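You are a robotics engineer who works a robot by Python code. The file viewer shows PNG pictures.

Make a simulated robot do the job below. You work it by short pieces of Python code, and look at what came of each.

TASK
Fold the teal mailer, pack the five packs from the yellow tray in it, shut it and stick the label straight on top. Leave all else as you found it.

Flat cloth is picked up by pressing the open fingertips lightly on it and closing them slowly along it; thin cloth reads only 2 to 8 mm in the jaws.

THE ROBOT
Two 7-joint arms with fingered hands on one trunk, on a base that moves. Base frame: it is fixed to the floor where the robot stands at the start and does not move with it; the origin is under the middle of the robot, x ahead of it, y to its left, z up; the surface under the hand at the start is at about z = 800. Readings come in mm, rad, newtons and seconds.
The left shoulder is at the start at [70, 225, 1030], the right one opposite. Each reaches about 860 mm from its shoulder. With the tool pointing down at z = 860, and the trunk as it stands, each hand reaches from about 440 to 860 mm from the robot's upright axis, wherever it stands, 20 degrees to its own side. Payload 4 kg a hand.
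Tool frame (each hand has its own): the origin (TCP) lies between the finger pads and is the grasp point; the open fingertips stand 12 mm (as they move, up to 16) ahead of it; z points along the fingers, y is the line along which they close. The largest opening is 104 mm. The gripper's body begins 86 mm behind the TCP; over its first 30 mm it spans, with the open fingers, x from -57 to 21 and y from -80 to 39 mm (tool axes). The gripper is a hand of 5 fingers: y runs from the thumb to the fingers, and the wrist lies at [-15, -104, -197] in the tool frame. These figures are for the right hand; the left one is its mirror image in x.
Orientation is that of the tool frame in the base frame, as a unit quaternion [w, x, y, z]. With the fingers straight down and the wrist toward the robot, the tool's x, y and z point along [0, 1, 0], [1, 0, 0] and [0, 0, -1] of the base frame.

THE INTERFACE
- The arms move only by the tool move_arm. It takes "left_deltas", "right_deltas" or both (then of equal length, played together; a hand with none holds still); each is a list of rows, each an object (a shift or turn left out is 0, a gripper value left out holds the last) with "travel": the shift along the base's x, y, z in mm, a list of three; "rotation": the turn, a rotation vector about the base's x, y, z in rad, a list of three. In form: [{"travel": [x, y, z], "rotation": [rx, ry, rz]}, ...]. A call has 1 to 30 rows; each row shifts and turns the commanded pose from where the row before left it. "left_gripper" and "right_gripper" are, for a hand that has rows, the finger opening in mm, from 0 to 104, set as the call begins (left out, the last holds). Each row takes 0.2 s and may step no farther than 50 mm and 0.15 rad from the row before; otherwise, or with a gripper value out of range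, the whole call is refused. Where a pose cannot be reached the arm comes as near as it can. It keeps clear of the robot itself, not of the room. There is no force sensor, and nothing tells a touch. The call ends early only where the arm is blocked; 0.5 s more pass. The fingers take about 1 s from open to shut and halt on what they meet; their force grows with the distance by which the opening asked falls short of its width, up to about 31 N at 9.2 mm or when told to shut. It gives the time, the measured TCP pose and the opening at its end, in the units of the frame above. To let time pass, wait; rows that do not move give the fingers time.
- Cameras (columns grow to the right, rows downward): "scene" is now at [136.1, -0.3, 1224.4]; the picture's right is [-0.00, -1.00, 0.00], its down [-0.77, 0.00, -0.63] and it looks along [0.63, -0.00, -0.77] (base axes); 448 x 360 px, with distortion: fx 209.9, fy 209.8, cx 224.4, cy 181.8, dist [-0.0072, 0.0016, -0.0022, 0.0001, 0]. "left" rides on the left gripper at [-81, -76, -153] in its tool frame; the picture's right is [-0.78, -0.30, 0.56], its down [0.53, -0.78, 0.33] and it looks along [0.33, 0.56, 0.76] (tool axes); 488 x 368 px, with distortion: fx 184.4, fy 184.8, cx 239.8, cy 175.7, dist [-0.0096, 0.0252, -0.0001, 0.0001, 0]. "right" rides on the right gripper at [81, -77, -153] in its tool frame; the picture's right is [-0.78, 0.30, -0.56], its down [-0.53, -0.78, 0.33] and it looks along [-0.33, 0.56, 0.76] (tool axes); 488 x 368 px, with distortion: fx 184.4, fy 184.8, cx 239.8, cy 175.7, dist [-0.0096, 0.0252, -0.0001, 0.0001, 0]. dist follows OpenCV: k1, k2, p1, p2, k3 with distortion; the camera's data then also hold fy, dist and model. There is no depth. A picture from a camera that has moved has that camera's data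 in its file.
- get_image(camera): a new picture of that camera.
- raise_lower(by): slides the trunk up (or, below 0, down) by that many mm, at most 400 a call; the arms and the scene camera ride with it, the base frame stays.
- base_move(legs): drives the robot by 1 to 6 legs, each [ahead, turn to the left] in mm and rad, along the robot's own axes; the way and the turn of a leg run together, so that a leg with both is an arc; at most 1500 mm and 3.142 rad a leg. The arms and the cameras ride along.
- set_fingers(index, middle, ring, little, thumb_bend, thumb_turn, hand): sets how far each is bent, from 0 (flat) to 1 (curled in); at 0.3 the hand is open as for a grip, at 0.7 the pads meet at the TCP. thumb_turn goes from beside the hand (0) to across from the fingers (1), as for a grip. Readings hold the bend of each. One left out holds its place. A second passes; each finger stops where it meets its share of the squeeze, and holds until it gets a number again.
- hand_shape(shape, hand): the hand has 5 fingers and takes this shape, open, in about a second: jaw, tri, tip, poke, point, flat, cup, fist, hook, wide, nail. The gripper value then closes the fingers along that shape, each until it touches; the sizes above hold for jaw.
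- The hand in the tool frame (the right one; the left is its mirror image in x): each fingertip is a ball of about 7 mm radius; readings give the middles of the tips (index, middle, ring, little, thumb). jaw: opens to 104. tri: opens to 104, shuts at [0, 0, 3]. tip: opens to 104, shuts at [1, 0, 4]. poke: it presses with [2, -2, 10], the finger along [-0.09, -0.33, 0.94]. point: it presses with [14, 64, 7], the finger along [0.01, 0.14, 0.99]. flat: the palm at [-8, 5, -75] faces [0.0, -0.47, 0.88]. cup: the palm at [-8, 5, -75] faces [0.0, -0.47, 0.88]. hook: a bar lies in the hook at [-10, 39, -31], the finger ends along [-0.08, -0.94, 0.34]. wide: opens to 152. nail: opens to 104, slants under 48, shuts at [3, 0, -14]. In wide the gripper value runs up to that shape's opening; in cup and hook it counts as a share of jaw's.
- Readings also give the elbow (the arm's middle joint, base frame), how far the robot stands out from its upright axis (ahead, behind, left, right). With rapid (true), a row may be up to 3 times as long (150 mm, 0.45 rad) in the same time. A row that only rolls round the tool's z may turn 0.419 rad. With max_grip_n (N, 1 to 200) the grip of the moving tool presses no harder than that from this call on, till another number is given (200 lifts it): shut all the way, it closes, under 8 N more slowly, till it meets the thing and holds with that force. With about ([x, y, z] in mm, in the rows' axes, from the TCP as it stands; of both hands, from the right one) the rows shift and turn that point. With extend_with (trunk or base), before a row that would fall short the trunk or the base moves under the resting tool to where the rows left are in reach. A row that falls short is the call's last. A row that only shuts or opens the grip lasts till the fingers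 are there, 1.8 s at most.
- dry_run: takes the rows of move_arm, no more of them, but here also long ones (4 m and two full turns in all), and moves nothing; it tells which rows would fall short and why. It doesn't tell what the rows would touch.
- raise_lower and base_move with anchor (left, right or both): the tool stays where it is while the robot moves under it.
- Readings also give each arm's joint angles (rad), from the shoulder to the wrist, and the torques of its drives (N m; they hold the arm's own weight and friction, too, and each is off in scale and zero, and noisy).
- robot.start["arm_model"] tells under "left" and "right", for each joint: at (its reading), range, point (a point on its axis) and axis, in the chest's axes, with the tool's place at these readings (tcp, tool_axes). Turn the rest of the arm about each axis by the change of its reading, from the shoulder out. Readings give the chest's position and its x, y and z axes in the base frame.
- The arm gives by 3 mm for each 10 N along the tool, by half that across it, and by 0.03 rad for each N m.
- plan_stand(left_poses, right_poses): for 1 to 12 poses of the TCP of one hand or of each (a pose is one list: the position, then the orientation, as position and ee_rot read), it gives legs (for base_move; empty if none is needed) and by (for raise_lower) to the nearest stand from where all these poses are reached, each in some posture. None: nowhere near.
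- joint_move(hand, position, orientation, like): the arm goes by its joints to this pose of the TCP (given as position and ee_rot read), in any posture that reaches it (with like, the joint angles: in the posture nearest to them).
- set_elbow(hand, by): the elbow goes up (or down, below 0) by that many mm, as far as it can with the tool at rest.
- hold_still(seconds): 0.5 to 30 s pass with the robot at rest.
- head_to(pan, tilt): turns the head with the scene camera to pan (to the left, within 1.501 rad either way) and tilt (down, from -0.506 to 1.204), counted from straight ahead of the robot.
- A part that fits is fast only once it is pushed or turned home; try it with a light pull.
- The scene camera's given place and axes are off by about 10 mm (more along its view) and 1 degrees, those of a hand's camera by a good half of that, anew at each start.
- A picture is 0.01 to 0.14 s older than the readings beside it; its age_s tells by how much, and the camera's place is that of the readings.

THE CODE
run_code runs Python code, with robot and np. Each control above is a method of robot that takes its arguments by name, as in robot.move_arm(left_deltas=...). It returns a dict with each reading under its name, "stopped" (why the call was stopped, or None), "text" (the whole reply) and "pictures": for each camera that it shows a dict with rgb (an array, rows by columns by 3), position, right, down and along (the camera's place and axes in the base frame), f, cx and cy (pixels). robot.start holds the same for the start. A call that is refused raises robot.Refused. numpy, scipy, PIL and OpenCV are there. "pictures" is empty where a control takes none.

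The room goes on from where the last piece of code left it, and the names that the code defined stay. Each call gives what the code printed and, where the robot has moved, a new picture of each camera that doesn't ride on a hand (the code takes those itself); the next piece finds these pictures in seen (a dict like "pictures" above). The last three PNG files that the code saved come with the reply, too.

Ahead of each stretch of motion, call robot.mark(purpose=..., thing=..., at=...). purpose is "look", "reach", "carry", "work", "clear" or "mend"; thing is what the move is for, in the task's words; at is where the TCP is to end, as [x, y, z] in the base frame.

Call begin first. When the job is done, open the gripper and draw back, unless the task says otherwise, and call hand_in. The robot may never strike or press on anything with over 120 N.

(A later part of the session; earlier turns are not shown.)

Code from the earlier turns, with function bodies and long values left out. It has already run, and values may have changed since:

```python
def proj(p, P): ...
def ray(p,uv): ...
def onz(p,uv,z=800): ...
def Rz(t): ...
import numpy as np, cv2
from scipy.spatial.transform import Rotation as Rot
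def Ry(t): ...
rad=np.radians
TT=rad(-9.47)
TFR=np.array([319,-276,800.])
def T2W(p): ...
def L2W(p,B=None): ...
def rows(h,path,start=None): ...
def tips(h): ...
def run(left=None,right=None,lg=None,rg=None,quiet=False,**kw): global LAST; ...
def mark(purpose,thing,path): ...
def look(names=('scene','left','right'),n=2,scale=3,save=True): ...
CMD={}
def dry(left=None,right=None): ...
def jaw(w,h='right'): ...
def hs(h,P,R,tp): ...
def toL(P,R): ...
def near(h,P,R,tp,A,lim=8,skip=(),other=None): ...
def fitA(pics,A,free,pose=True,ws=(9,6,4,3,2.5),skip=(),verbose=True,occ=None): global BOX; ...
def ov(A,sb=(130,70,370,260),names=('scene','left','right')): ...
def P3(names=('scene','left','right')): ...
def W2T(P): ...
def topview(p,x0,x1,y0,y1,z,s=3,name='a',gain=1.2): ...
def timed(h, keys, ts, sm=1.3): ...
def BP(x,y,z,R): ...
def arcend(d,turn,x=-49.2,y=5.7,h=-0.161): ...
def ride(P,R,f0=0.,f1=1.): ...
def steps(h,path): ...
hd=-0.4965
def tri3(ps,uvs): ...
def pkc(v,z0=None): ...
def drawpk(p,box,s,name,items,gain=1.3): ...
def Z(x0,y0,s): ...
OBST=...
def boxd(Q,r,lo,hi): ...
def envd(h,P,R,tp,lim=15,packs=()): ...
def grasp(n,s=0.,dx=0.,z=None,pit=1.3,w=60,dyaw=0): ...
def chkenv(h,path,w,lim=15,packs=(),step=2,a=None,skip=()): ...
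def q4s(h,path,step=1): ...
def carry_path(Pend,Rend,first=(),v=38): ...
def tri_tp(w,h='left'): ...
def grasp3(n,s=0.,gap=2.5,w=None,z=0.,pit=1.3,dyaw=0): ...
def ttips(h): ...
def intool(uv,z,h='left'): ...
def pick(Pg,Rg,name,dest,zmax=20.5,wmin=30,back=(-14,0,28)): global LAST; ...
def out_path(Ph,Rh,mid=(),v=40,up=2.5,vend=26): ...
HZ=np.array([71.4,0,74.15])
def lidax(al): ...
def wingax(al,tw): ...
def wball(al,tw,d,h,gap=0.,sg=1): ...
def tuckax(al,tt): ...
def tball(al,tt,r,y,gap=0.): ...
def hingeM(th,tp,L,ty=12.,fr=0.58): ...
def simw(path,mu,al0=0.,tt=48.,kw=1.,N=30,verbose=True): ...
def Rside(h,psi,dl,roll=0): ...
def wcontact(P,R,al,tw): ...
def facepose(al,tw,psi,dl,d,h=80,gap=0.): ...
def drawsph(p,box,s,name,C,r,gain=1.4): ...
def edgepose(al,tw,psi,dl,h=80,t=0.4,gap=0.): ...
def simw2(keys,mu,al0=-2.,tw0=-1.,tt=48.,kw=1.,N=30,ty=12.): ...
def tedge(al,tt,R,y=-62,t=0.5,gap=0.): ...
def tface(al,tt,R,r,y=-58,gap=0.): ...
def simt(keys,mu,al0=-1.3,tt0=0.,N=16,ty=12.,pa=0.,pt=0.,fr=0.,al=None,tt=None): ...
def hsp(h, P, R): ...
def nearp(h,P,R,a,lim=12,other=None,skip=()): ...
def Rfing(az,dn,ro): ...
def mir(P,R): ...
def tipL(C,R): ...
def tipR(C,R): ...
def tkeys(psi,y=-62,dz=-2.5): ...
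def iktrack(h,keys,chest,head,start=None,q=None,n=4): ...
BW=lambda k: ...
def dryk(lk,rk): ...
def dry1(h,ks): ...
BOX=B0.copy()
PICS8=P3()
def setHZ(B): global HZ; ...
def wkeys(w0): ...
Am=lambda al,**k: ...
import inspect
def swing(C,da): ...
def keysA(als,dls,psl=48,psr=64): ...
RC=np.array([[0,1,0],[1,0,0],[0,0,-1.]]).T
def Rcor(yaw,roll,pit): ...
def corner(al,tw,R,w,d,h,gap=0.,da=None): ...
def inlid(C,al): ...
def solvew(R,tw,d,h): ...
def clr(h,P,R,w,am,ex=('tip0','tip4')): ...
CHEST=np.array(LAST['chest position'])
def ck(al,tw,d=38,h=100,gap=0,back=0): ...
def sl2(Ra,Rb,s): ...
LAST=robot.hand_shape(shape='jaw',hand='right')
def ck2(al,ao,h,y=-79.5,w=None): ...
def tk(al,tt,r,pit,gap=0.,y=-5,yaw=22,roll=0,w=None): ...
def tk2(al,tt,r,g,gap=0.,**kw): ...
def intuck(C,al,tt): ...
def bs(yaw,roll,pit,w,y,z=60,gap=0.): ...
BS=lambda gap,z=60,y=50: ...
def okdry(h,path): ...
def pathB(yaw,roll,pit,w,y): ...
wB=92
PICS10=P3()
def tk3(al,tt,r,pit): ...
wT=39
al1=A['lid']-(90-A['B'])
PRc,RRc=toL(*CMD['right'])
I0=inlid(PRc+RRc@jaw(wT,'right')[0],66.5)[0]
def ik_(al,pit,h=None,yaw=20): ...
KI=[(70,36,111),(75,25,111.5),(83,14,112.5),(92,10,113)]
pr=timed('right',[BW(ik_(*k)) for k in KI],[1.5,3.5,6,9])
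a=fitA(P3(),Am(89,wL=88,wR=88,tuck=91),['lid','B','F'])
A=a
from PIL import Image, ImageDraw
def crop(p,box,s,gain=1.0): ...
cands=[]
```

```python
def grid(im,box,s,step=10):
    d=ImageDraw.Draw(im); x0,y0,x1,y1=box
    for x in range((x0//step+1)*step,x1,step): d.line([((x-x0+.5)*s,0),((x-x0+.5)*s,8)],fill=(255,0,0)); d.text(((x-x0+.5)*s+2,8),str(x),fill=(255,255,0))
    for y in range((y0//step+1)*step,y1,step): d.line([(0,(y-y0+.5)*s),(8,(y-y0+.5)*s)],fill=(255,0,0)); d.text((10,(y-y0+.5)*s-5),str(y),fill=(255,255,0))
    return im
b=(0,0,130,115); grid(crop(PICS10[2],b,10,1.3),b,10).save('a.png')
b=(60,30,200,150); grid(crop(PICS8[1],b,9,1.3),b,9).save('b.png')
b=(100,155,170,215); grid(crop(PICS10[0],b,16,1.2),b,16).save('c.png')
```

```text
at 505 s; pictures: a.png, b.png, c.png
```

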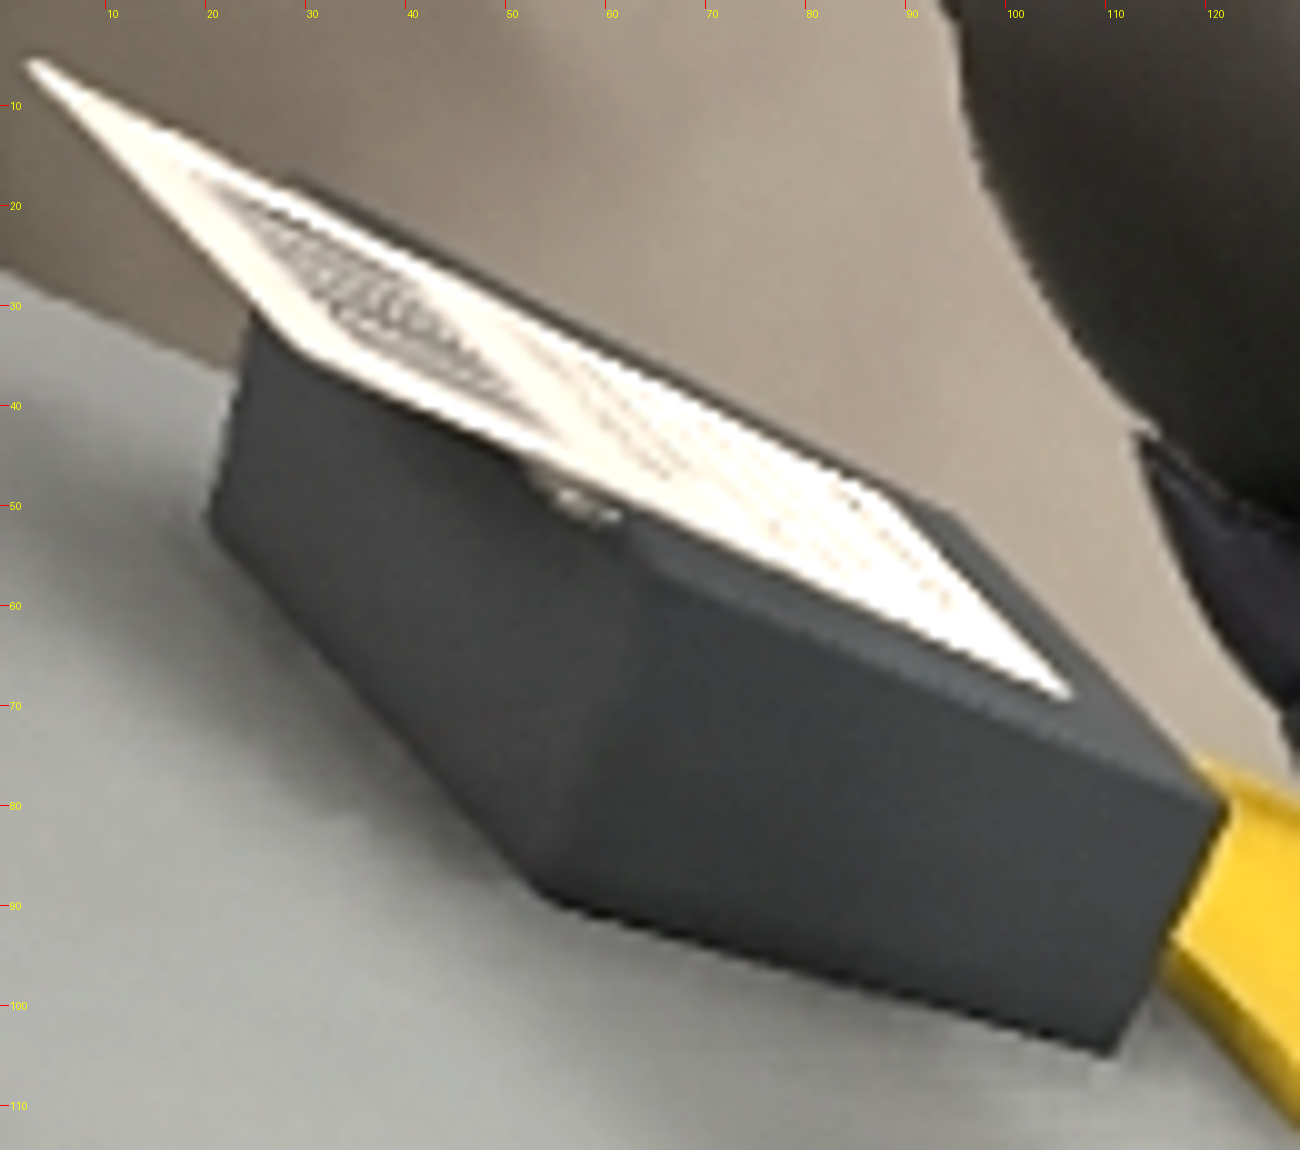

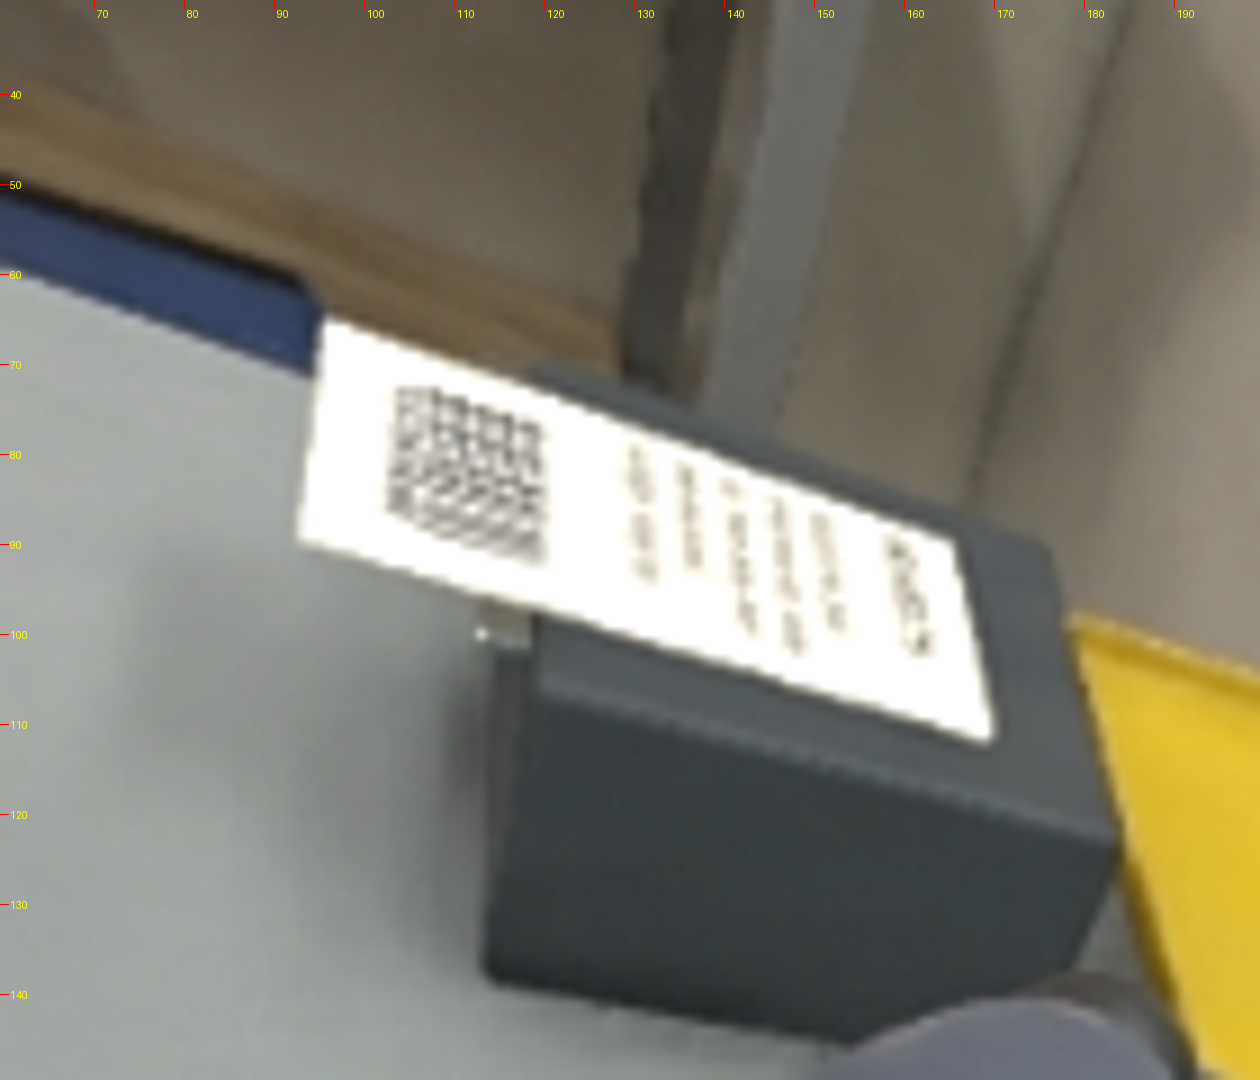

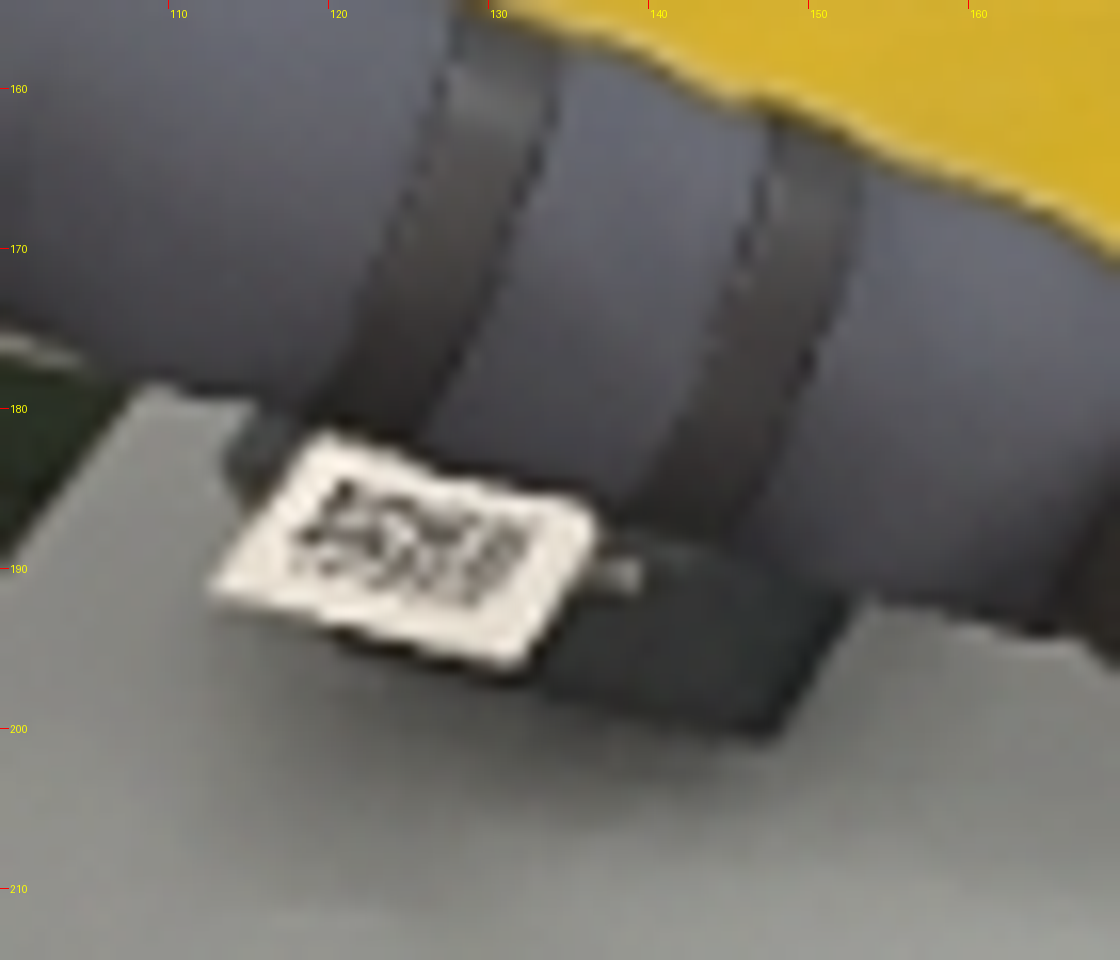

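```python
pa,pb,pc=PICS10[2],PICS8[1],PICS10[0]
obs={'FL':([pa,pb,pc],[(1.7,5.2),(95.6,64.5),(112.3,191.5)]),'FR':([pa,pb,pc],[(29.5,34.7),(92.6,89.5),(132,196.4)]),'BR':([pa,pb],[(107.1,69.5),(170.1,112.3)]),'BL':([pa,pb],[(88,48.7),(165.3,89.7)]),
'dFR':([pa,pb],[(63.5,56),(119.5,106.4)]),'dBR':([pa,pb],[(122.5,79.8),(184.2,123.2)]),'dBL':([pa,pb],[(94.5,51),(176.2,90.1)]),'dFL':([pa,pb],[(28,16.7),(118.9,69.7)]),'bFR':([pa,pb],[(54.5,89.7),(113.2,138.4)]),'rod':([pa,pb,pc],[(59,50.5),(115.5,101),(139,190.5)])}
LP={}
for k,(ps,uvs) in obs.items():
    r=tri3(ps,uvs); X=r[0] if isinstance(r,tuple) else r; LP[k]=W2T(X); print(k,LP[k].round(1),[np.round(np.ravel(proj(p,X))-uv,1).tolist() for p,uv in zip(ps,uvs)])
print(np.linalg.norm(LP['FL']-LP['FR']),np.linalg.norm(LP['BL']-LP['BR']),np.linalg.norm(LP['FR']-LP['BR']),np.linalg.norm(LP['FL']-LP['BL']))
print('box table',W2T(BOX[:3]),np.degrees(BOX[3]-TT),np.degrees(TT))
```

```text
FL [139.9 699.8  74. ] [[-1.5, -1.5], [0.3, 0.9], [0.1, -0.2]]
FR [138.  622.2  73.7] [[-0.4, -0.6], [-0.3, 0.8], [-0.1, -0.3]]
BR [253.3 620.6  74.8] [[-0.1, -0.2], [0.1, 0.2]]
BL [254.1 696.9  76.7] [[-0.1, -0.1], [0.0, 0.1]]
dFR [172.3 606.1  68.9] [[-0.1, -0.2], [0.1, 0.2]]
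dBR [277.6 599.6  73.3] [[-0.0, -0.0], [0.0, 0.0]]
dBL [283.8 724.4  71.1] [[0.0, 0.1], [-0.0, -0.1]]
dFL [172.9 715.7  73.2] [[-0.3, -0.4], [0.1, 0.3]]
bFR [171.2 599.7   2.6] [[-0.7, -0.8], [0.5, 0.7]]
rod [166.6 610.2  73.7] [[-0.5, -0.4], [0.1, 0.4], [0.1, -0.1]]
77.68273469010957 76.38031842964514 115.34308657173365 114.2104900295524
box table [145.754 171.646   0.5  ] 13.34473844513127 -9.47
at 505 s; pictures: none, as the robot has not moved
```

```python
import cv2
p=PICS10[2]
b=(170,0,340,110); grid(crop(p,b,8,0.9),b,8).save('a.png')
p=PICS10[0]
b=(150,35,250,115); grid(crop(p,b,12,0.9),b,12).save('b.png')
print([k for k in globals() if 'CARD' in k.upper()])
```

```text
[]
at 505 s; pictures: a.png, b.png
```

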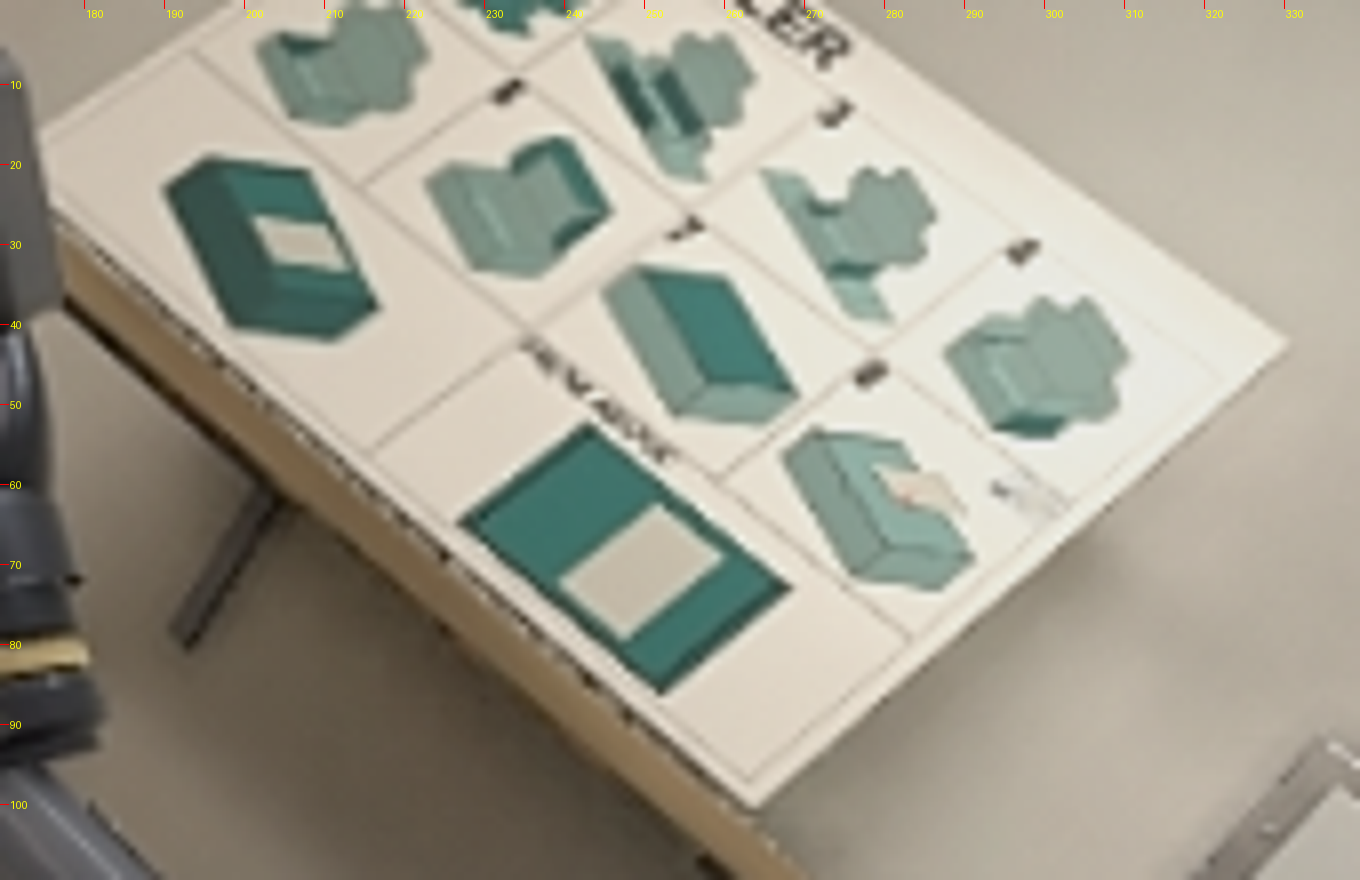

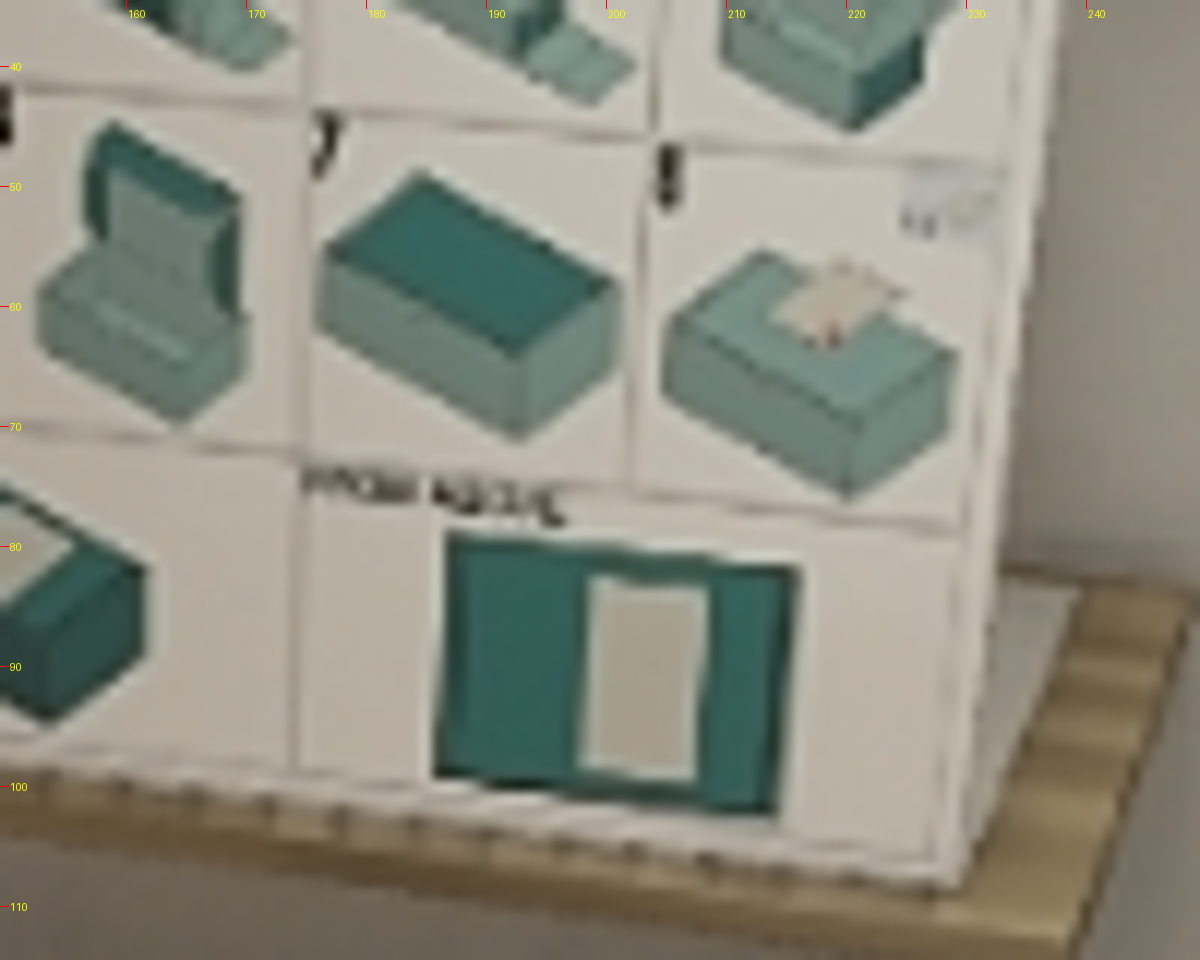

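```python
Hm=cv2.getPerspectiveTransform(np.float32([(589,422),(793,587),(661,696),(457,521)]),np.float32([(72.5,114),(72.5,-114),(-72.5,-114),(-72.5,114)]))
q=cv2.perspectiveTransform(np.float32([[(661,502),(726,555),(626,641),(558,582)]]),Hm)[0]; print(q.round(1),q.mean(0))
print(tri_tp(0,'left').round(1),tri_tp(25,'left').round(1),jaw(0,'left').round(1),sep='\n')
LAB0=np.array([139.,660.5,74.3]); LYAW=-1.0
def Rlab(psi,phi): return Ry(rad(phi))@Rz(rad(psi))@Ry(rad(-90))@RC     # in label axes: far end down by phi
def pickpose(psi,phi,dx=11,dy=0,dz=0):
    Rl=Rz(rad(LYAW)); R=Rl@Rlab(psi,phi); return T2W(LAB0+Rl@np.array([dx,dy,dz]))-Rz(TT)@R@[0,0,3],Rz(TT)@R
def placepose(psi,phi,dz=0,dy=0):
    R=Rlab(psi,phi); return BW((np.array([57,-19+dy,75.5+dz])+Ry(rad(phi))@np.array([-103.5,0,0])-R@[0,0,3],R))
print(Rlab(0,15).round(2))
for psi in (0,-15,-30,-45):
    print('psi',psi)
    P1=pickpose(psi,18); P0=pickpose(psi,18,-25,0,8); P2=pickpose(psi,18,-20,0,60); P3_=placepose(psi,15,50); P4=placepose(psi,15)
    up=(CMD['left'][0]+[0,30,70],CMD['left'][1]); mid=(T2W((110,480,170)),sl2(CMD['left'][1],P0[1],0.6))
    r=robot.dry_run(left_deltas=rows('left',[up,mid,P0,P1,P2,P3_,P4])); print(' | '.join(l for l in r['text'].split('\n') if 'fingertips at' not in l)[:420])
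    iktrack('left',[up,mid,P0,P1,P2,P3_,P4],CHEST,hd,start=CMD['left'],n=8)
```

```text
[[ 57.1  15.7]
 [ 57.  -56.5]
 [-56.5 -60.1]
 [-55.8  16. ]] [  0.452 -21.237]
[[ -9.    6.8   3.4]
 [  9.3   7.1   4.1]
 [ 25.2  -7.3 -49.5]
 [ 35.8 -10.2 -57. ]
 [  0.2  -7.7   2.5]]
[[ -9.   19.3   3.4]
 [  9.3  19.6   4.1]
 [ 25.2  -7.3 -49.5]
 [ 35.8 -10.2 -57. ]
 [  0.2 -20.2   2.5]]
[[ -6.   7.   4.]
 [ 11.   7.   4.]
 [ 27.   8.   0.]
 [ 42.  10. -12.]
 [ -0.  -8.   3.]]
[[ 0.    0.26  0.97]
 [ 1.    0.    0.  ]
 [ 0.    0.97 -0.26]]
psi 0
left hand would fall short: row 6 (row 6: the arm would meet the robot's body; short by 141.0 mm and 0.07 rad; another posture of the arm reaches the last pose; with extend_with the robot looks for a place from which the rows are in reach)
   l [ 57. 121. 122.] e0 [ 0.36  1.41 -0.95  2.07  1.12 -0.27  0.5 ] elbow [-38. 684. 414.]
   l [ 36. 308. 170.] e0 [ 0.    1.74 -1.47  2.24 -1.46 -1.38  2.7 ] elbow [-68. 700. 512.]
   l [ 79. 484.  83.] e15 [-0.63  1.23 -0.83  1.41 -1.5  -1.82  2.95] elbow [-136.  699.  367.]
   l [114. 475.  75.] e17 [-0.54  1.22 -0.83  1.36 -1.49 -1.73  2.95] elbow [-129.  695.  358.]
   l [ 84. 483. 135.] e2 [-1.01  1.26 -0.38  1.58 -1.57 -1.74  2.95] elbow [-151.  711.  403.]
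   l [-46. -19. 153.] e0 [-0.09  0.07 -0.96  1.61 -1.99 -1.56  1.65] elbow [-192.  403.  145.]
   l [-46. -19. 103.] e0 [-0.08  0.04 -0.95  1.42 -1.99 -1.62  1.8 ] elbow [-190.  393.  145.]
psi -15
left hand would fall short: row 6 (row 6: the arm would meet the robot's body; short by 153.0 mm and 0.07 rad; another posture of the arm reaches the last pose; with extend_with the robot looks for a place from which the rows are in reach)
   l [ 57. 121. 122.] e0 [ 0.36  1.41 -0.95  2.07  1.12 -0.27  0.5 ] elbow [-38. 684. 414.]
   l [ 36. 308. 170.] e0 [-0.55 -0.07  1.    2.14  1.77 -1.05 -1.16] elbow [-333.  437.  188.]
   l [ 80. 485.  83.] e0 [-0.13  0.12  1.5   1.16  2.08 -1.56 -1.81] elbow [-196.  458.  153.]
   l [114. 476.  75.] e0 [-0.06  0.16  1.48  1.08  2.03 -1.54 -1.85] elbow [-170.  466.  154.]
   l [ 84. 484. 135.] e0 [-0.13  0.08  1.51  1.38  2.07 -1.48 -1.65] elbow [-202.  446.  151.]
   l [-46. -18. 153.] e37 [-0.62 -0.35 -0.04  1.93  2.73 -0.64 -2.95] elbow [-368.  335.  212.]
   l [-46. -18. 103.] e38 [-0.55 -0.35  0.04  1.72  2.77 -0.79 -2.95] elbow [-351.  330.  201.]
psi -30
every row is in reach
   l [ 57. 121. 122.] e0 [ 0.36  1.41 -0.95  2.07  1.12 -0.27  0.5 ] elbow [-38. 684. 414.]
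   l [ 36. 308. 170.] e0 [-0.63  0.1   0.93  2.03 -1.16  1.06  1.95] elbow [-332.  496.  204.]
   l [ 80. 485.  83.] e0 [-0.46  0.46  0.81  0.88 -0.35  1.55  1.13] elbow [-235.  577.  209.]
   l [115. 477.  75.] e0 [-0.39  0.55  0.64  0.76 -0.23  1.53  1.05] elbow [-202.  593.  216.]
   l [ 85. 484. 135.] e0 [-0.49  0.37  0.98  1.14 -0.47  1.43  1.31] elbow [-258.  561.  205.]
   l [-45. -18. 153.] e0 [-0.26  0.3  -0.82  1.81  1.02  1.11 -1.  ] elbow [-214.  491.  163.]
   l [-45. -18. 103.] e0 [-0.23  0.27 -0.83  1.61  0.96  1.19 -0.87] elbow [-208.  478.  158.]
psi -45
left hand would fall short: row 4 (row 4: joint 6 at its end (1 is at the shoulder); short by 14.0 mm and 0.0 rad; another posture of the arm reaches the last pose; with extend_with the robot looks for a place from which the rows are in reach)
   l [ 57. 121. 122.] e0 [ 0.36  1.41 -0.95  2.07  1.12 -0.27  0.5 ] elbow [-38. 684. 414.]
   l [ 36. 308. 170.] e0 [-0.61  0.22  0.9   1.91 -1.04  1.16  1.94] elbow [-313.  528.  208.]
   l [ 81. 486.  82.] e0 [-0.26  0.73  0.36  0.38 -0.1   1.92  1.14] elbow [-146.  617.  238.]
   l [115. 477.  74.] e5 [-0.07  0.78  0.12  0.17 -0.01  1.96  1.11] elbow [-97. 609. 241.]
   l [ 85. 485. 134.] e0 [-0.49  0.64  0.67  0.83 -0.2   1.68  1.28] elbow [-211.  621.  242.]
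   l [-45. -17. 153.] e0 [-0.34  0.34 -0.65  1.82  0.76  0.88 -0.58] elbow [-229.  512.  173.]
   l [-45. -17. 103.] e0 [-0.19  0.41 -0.84  1.62  0.88  1.1  -0.58] elbow [-182.  516.  170.]
at 505 s; pictures: scene
```

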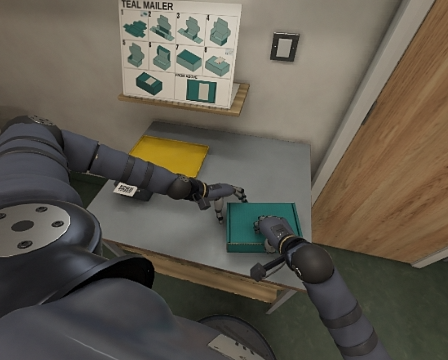

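```python
OB2={'table':(np.array([0,0,-40.]),np.array([660,810,0.])),'disp':(np.array([171,600,0.]),np.array([283,722,74.])),'rod':(np.array([162,607,66.]),np.array([171,714,74.])),'shelf':OBST[[k for k in OBST if 'shelf' in k][0]]}
def env2(h,P,R,tp,lim=15,label=True):
    C,r,nm=hs(h,P,R,tp); Q=(C-TFR)@Rz(TT)-[0,0,.5]; out=[]; O=dict(OB2)
    if label: O['label']=(np.array([139,622,74.]),np.array([253,699,74.6]))
    for n,(lo,hi) in O.items():
        d=boxd(Q,r,lo,hi); i=d.argmin()
        if d[i]<lim: out.append('%s~%s %.1f'%(n,nm[i],d[i]))
    d=boxd((C-BOX[:3])@Rz(BOX[3]),r,np.array([-73,-114,0.]),np.array([73,114,75.5])); i=d.argmin()
    if d[i]<lim: out.append('box~%s %.1f'%(nm[i],d[i]))
    return out
PSI=-28
for phi in (18,21,24):
    P1=pickpose(PSI,phi,13,12); print(phi,env2('left',*P1,tri_tp(0,'left'),25),env2('left',*P1,tri_tp(36,'left'),12))
PHI=22
P1=pickpose(PSI,PHI,13,12); P0=pickpose(PSI,PHI,-30,18,6)
print(env2('left',*P0,tri_tp(104,'left'),25),env2('left',*P0,jaw(92,'left'),25))
PLc,RLc=toL(*CMD['left'])
lk=[BW((PLc+[8,8,22],RLc)),(L2W(PLc+[0,75,75]),sl2(CMD['left'][1],P0[1],0.2)),(T2W((115,500,150)),sl2(CMD['left'][1],P0[1],0.68)),(P0[0]+Rz(TT)@[-8,-35,25],sl2(CMD['left'][1],P0[1],0.96)),P0]
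ts=[1.5,4.5,10,14.5,17]
pl=timed('left',lk,ts); print(steps('left',pl),Rot.from_matrix(P0[1]@CMD['left'][1].T).magnitude())
for i,l in enumerate(pl):
    o=env2('left',*l,jaw(92,'left'),22)
    if o: print(i,W2T(l[0]).round(),o)
def place2(phi,dz=0,dx=13,dy=12):
    R=Rlab(PSI,phi); return BW((np.array([57,-20,75.5+dz])+Ry(rad(phi))@np.array([-114.3+dx,dy,0])-R@[0,0,3],R))
P2=pickpose(PSI,PHI,-15,12,70); P4=place2(12); print(env2('left',*P4,tri_tp(0,'left'),25))
r=robot.dry_run(left_deltas=rows('left',pl+[P1,P2,place2(14,60),P4])); print(' | '.join(l for l in r['text'].split('\n') if 'fingertips at' not in l)[:420])
RW=Rcor(62,0,22); PRc,RRc=toL(*CMD['right'])
rk=[(PRc+[0,-3,22],RRc),(np.array([-35,-60,140.]),sl2(RRc,RW,0.5)),(np.array([15,-125,160.]),RW)]
pr=timed('right',[BW(k) for k in rk],[2,5,9]); print(steps('right',pr))
r=robot.dry_run(right_deltas=rows('right',pr+[BW(tipR((x,-20,z),RW)) for x,z in((38,100),(38,80),(0,80),(-45,80))])); print(' | '.join(l for l in r['text'].split('\n') if 'fingertips at' not in l)[:420])
```

```text
18 ['table~wrist 3.8', 'disp~tip1 5.4', 'rod~tip1 -1.5', 'label~tip1 -2.7'] ['table~wrist 3.8']
21 ['table~wrist 11.9', 'disp~tip1 5.0', 'rod~tip1 -2.0', 'label~tip1 -3.1'] ['table~wrist 11.9']
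24 ['table~wrist 20.3', 'disp~tip1 4.6', 'rod~tip1 -2.5', 'label~tip1 -3.5'] []
['table~tip4 17.1'] ['table~tip4 22.9']
(33.9, 0.101) 1.1516239791054903
0 [180. 276.  58.] ['box~tip0 5.7']
1 [182. 283.  73.] ['box~tip0 10.7']
['box~tph -4.2']
every row is in reach
(26.8, 0.131)
every row is in reach
at 505 s; pictures: scene
```

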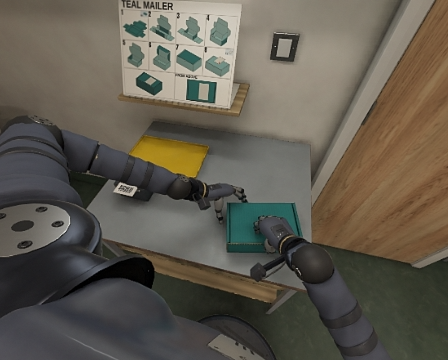

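```python
PHI=23; P0=pickpose(PSI,PHI,-30,18,6)
lk=[BW((PLc+[8,8,22],RLc)),(L2W(PLc+[0,75,75]),sl2(CMD['left'][1],P0[1],0.2)),(T2W((115,500,150)),sl2(CMD['left'][1],P0[1],0.68)),(P0[0]+Rz(TT)@[-8,-35,25],sl2(CMD['left'][1],P0[1],0.96)),P0]
pl=timed('left',lk,ts); prr=pr+[pr[-1]]*(len(pl)-len(pr))
r=robot.dry_run(left_deltas=rows('left',pl),right_deltas=rows('right',prr)); ok='every row is in reach' in r['text']; print(ok)
if ok:
    mark('reach','label',pl); run(pl,prr)
    LAST=robot.hand_shape(shape='tri',hand='left'); LAST=robot.hand_shape(shape='poke',hand='right')
    look(); a=fitA(P3(),A,['lid','B','F']); ov(a,sb=(90,130,360,280))
```

```text
True
t 510.4 stopped: None
  left at [ 79.8 504.1  81.5] ypr [-40.5  69.3 -10.7] err [0.2 0.1 0.7] rot [ 0.001  0.003 -0.002] w 91.4
    q [-0.524, 0.461, 0.838, 0.942, -0.361, 1.45, 1.178] tq [-5.84, 14.91, 4.7, 5.02, 0.63, 0.59, -0.08] elbow [-290.  495.  218.]
  right at [  16.5 -125.7  161. ] ypr [62.2 22.1  0.1] err [ 1.5 -0.7  1. ] rot [0.003 0.    0.003] w 38.7
    q [0.784, 0.333, -0.792, 1.37, 1.628, -1.206, -1.082] tq [18.45, -0.72, 2.99, 4.59, 0.87, 0.33, -0.01] elbow [-359. -295.  261.]
shift [ 1.8 -2.5  0.1] {'lid': '91.3(0.5)', 'B': '90.5(0.2)', 'F': '91.5(0.2)'} n [376, 341] rms 0.52
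at 513 s; pictures: scene, scene.png, left.png, right.png
```

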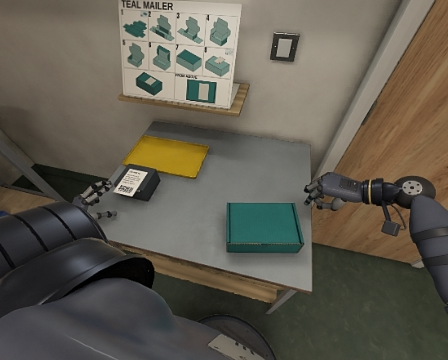

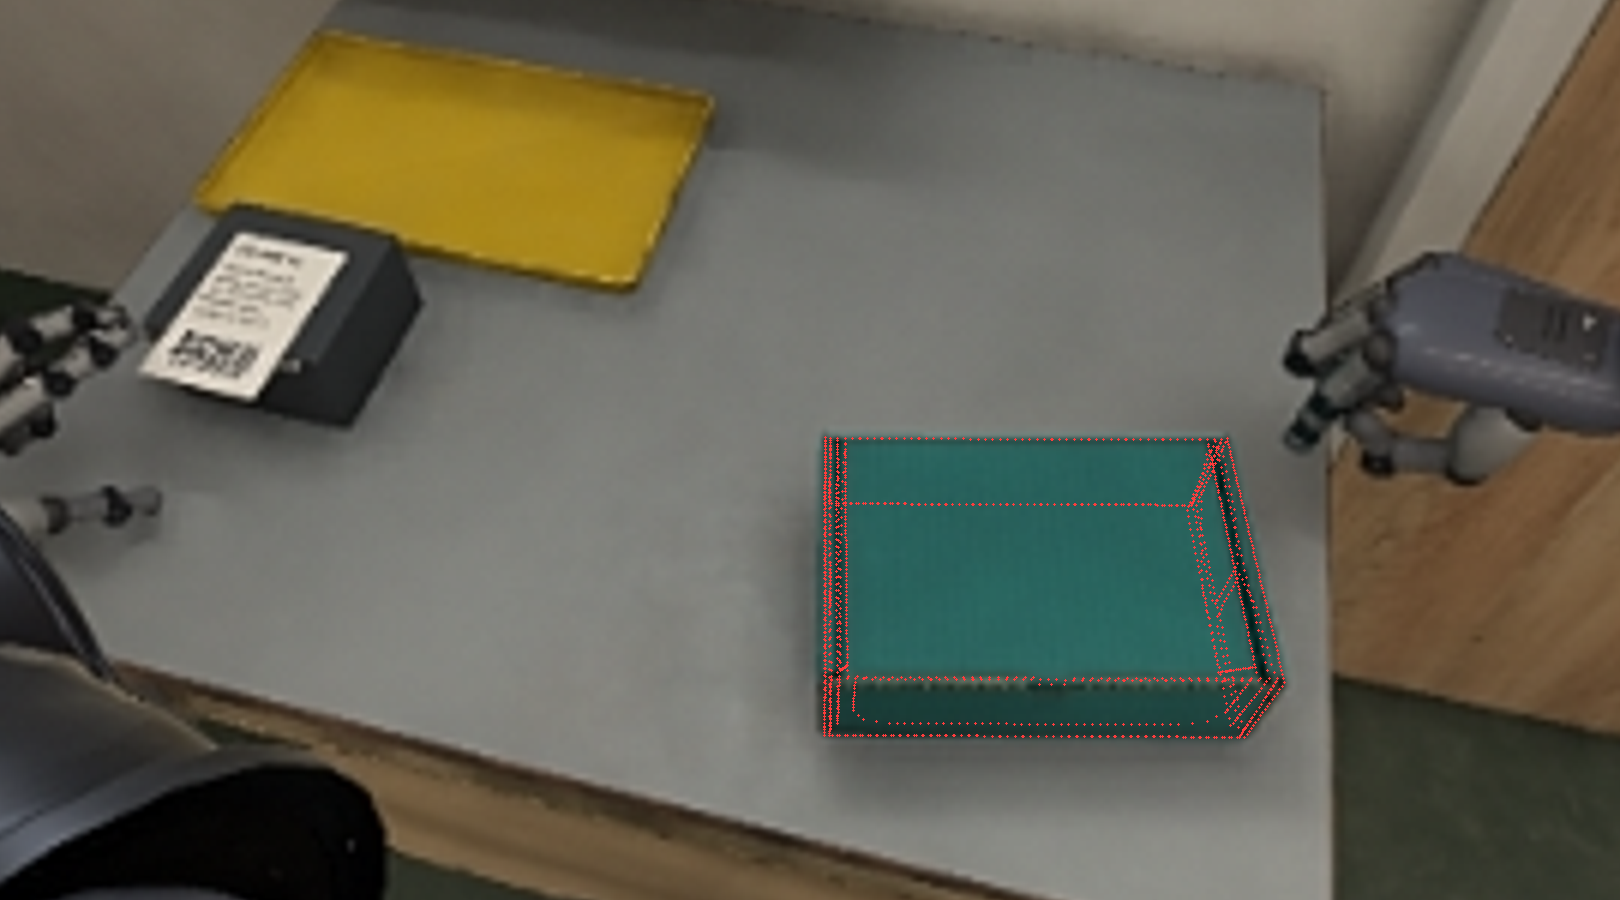

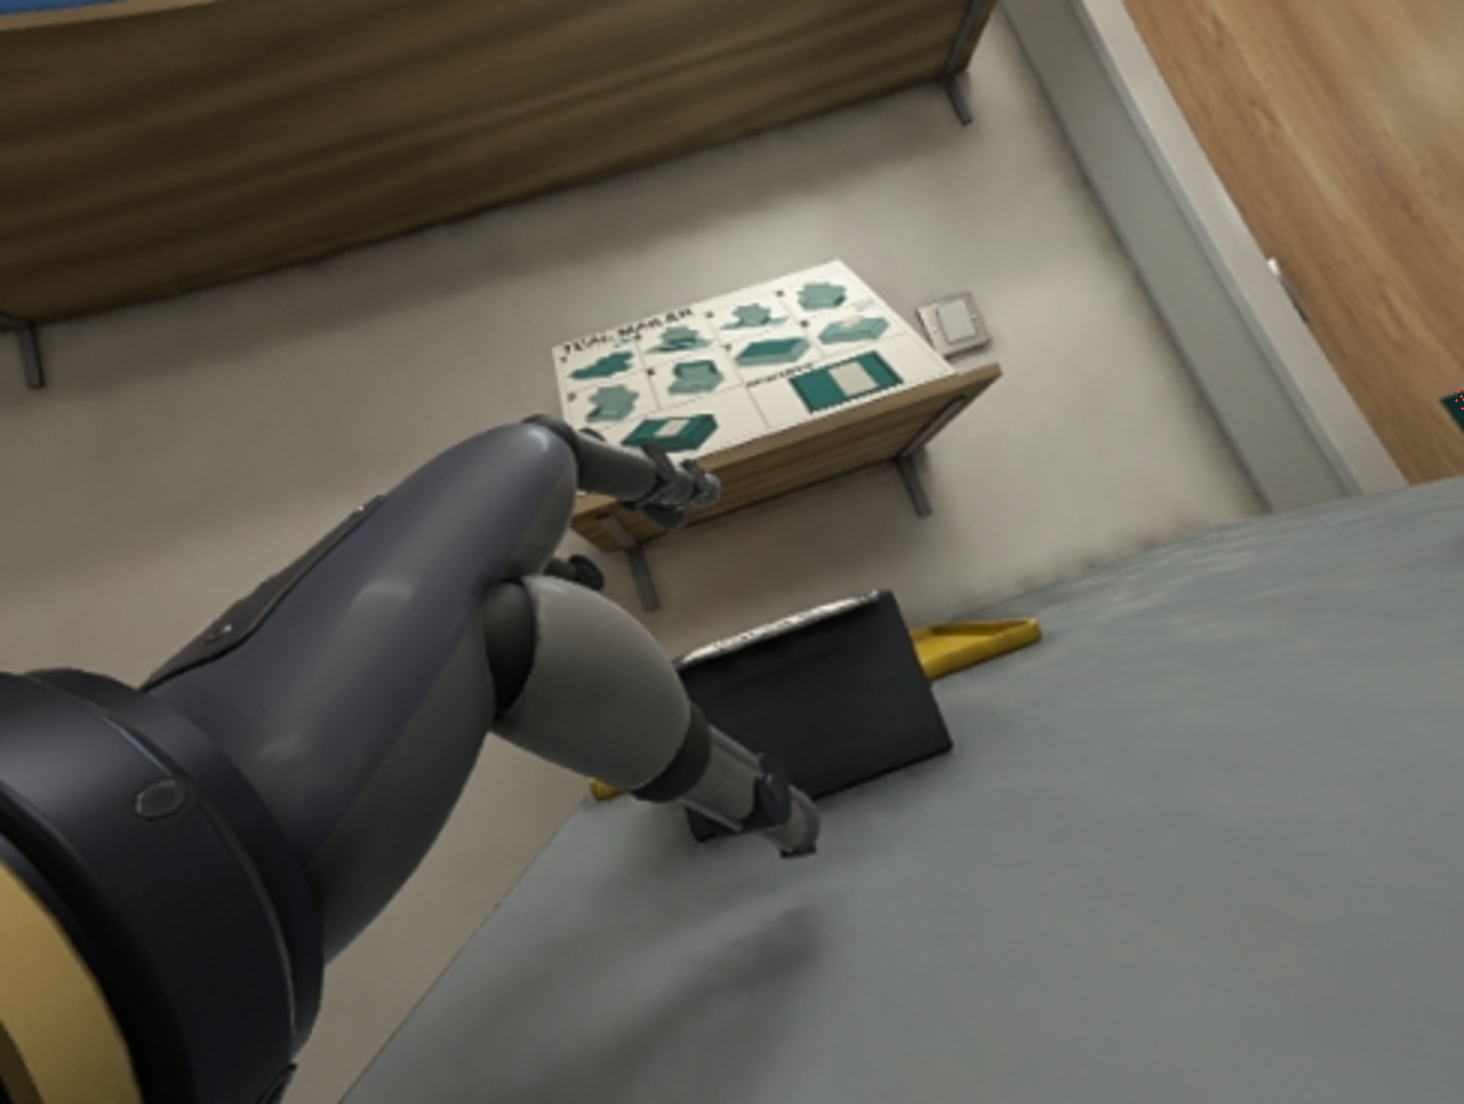

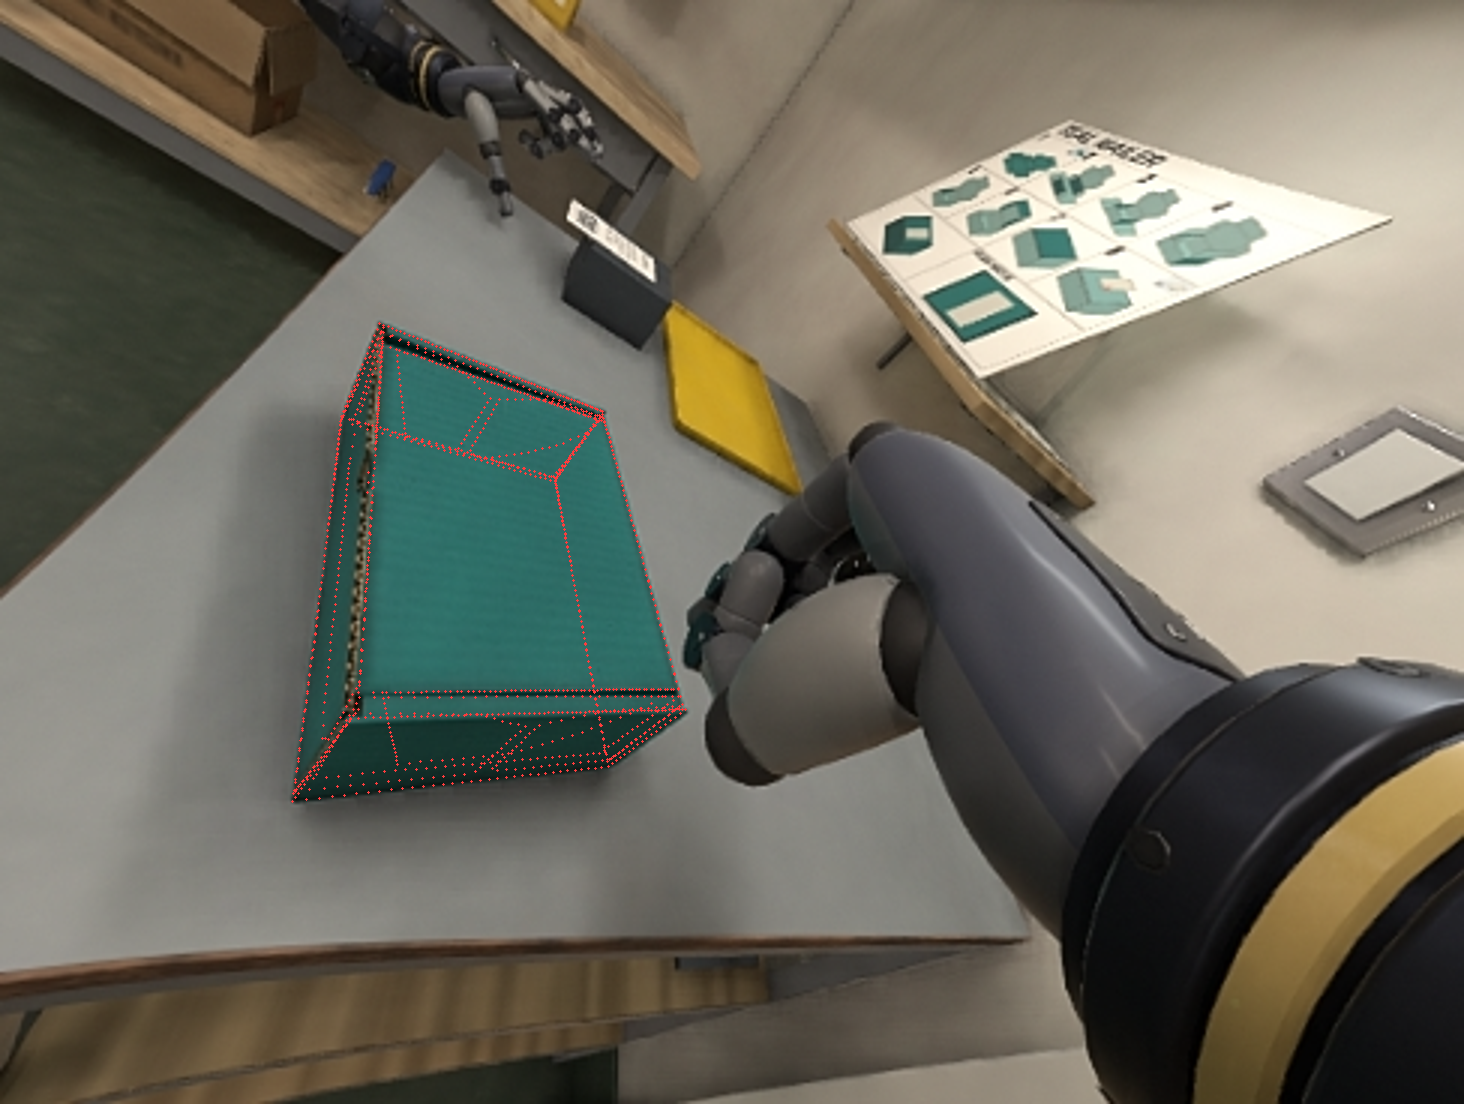

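```python
A=a; PICS12=P3()
def labpts(O,R,n=30,L=114.3,Wd=76.2):
    c=np.array([[0,-Wd/2,0],[L,-Wd/2,0],[L,Wd/2,0],[0,Wd/2,0],[0,-Wd/2,0]]); return np.concatenate([np.linspace(c[i],c[i+1],n,endpoint=False) for i in range(4)])@R.T+O
def showlab(p,box,s,name,O,R,gain=1.2,extra=None):
    im=grid(crop(p,box,s,gain),box,s); d=ImageDraw.Draw(im)
    for X in list(labpts(O,R,14))+([] if extra is None else list(extra)):
        u,v=np.ravel(proj(p,X)); x,y=(u-box[0]+.5)*s,(v-box[1]+.5)*s; d.ellipse([x-1.5,y-1.5,x+1.5,y+1.5],fill=(255,0,0))
    im.save(name+'.png')
O0=T2W(LAB0); R0_=Rz(TT+rad(LYAW))
showlab(PICS12[0],(85,155,170,225),14,'a',O0,R0_,extra=tips('left'))
showlab(PICS12[1],(200,170,330,290),9,'b',O0,R0_,1.6,extra=tips('left'))
showlab(PICS12[2],(150,40,235,120),13,'c',O0,R0_,extra=tips('left'))
print(W2T(PICS12[1]['position']))
```

```text
[-81.854 683.088  78.324]
at 513 s; pictures: a.png, b.png, c.png
```

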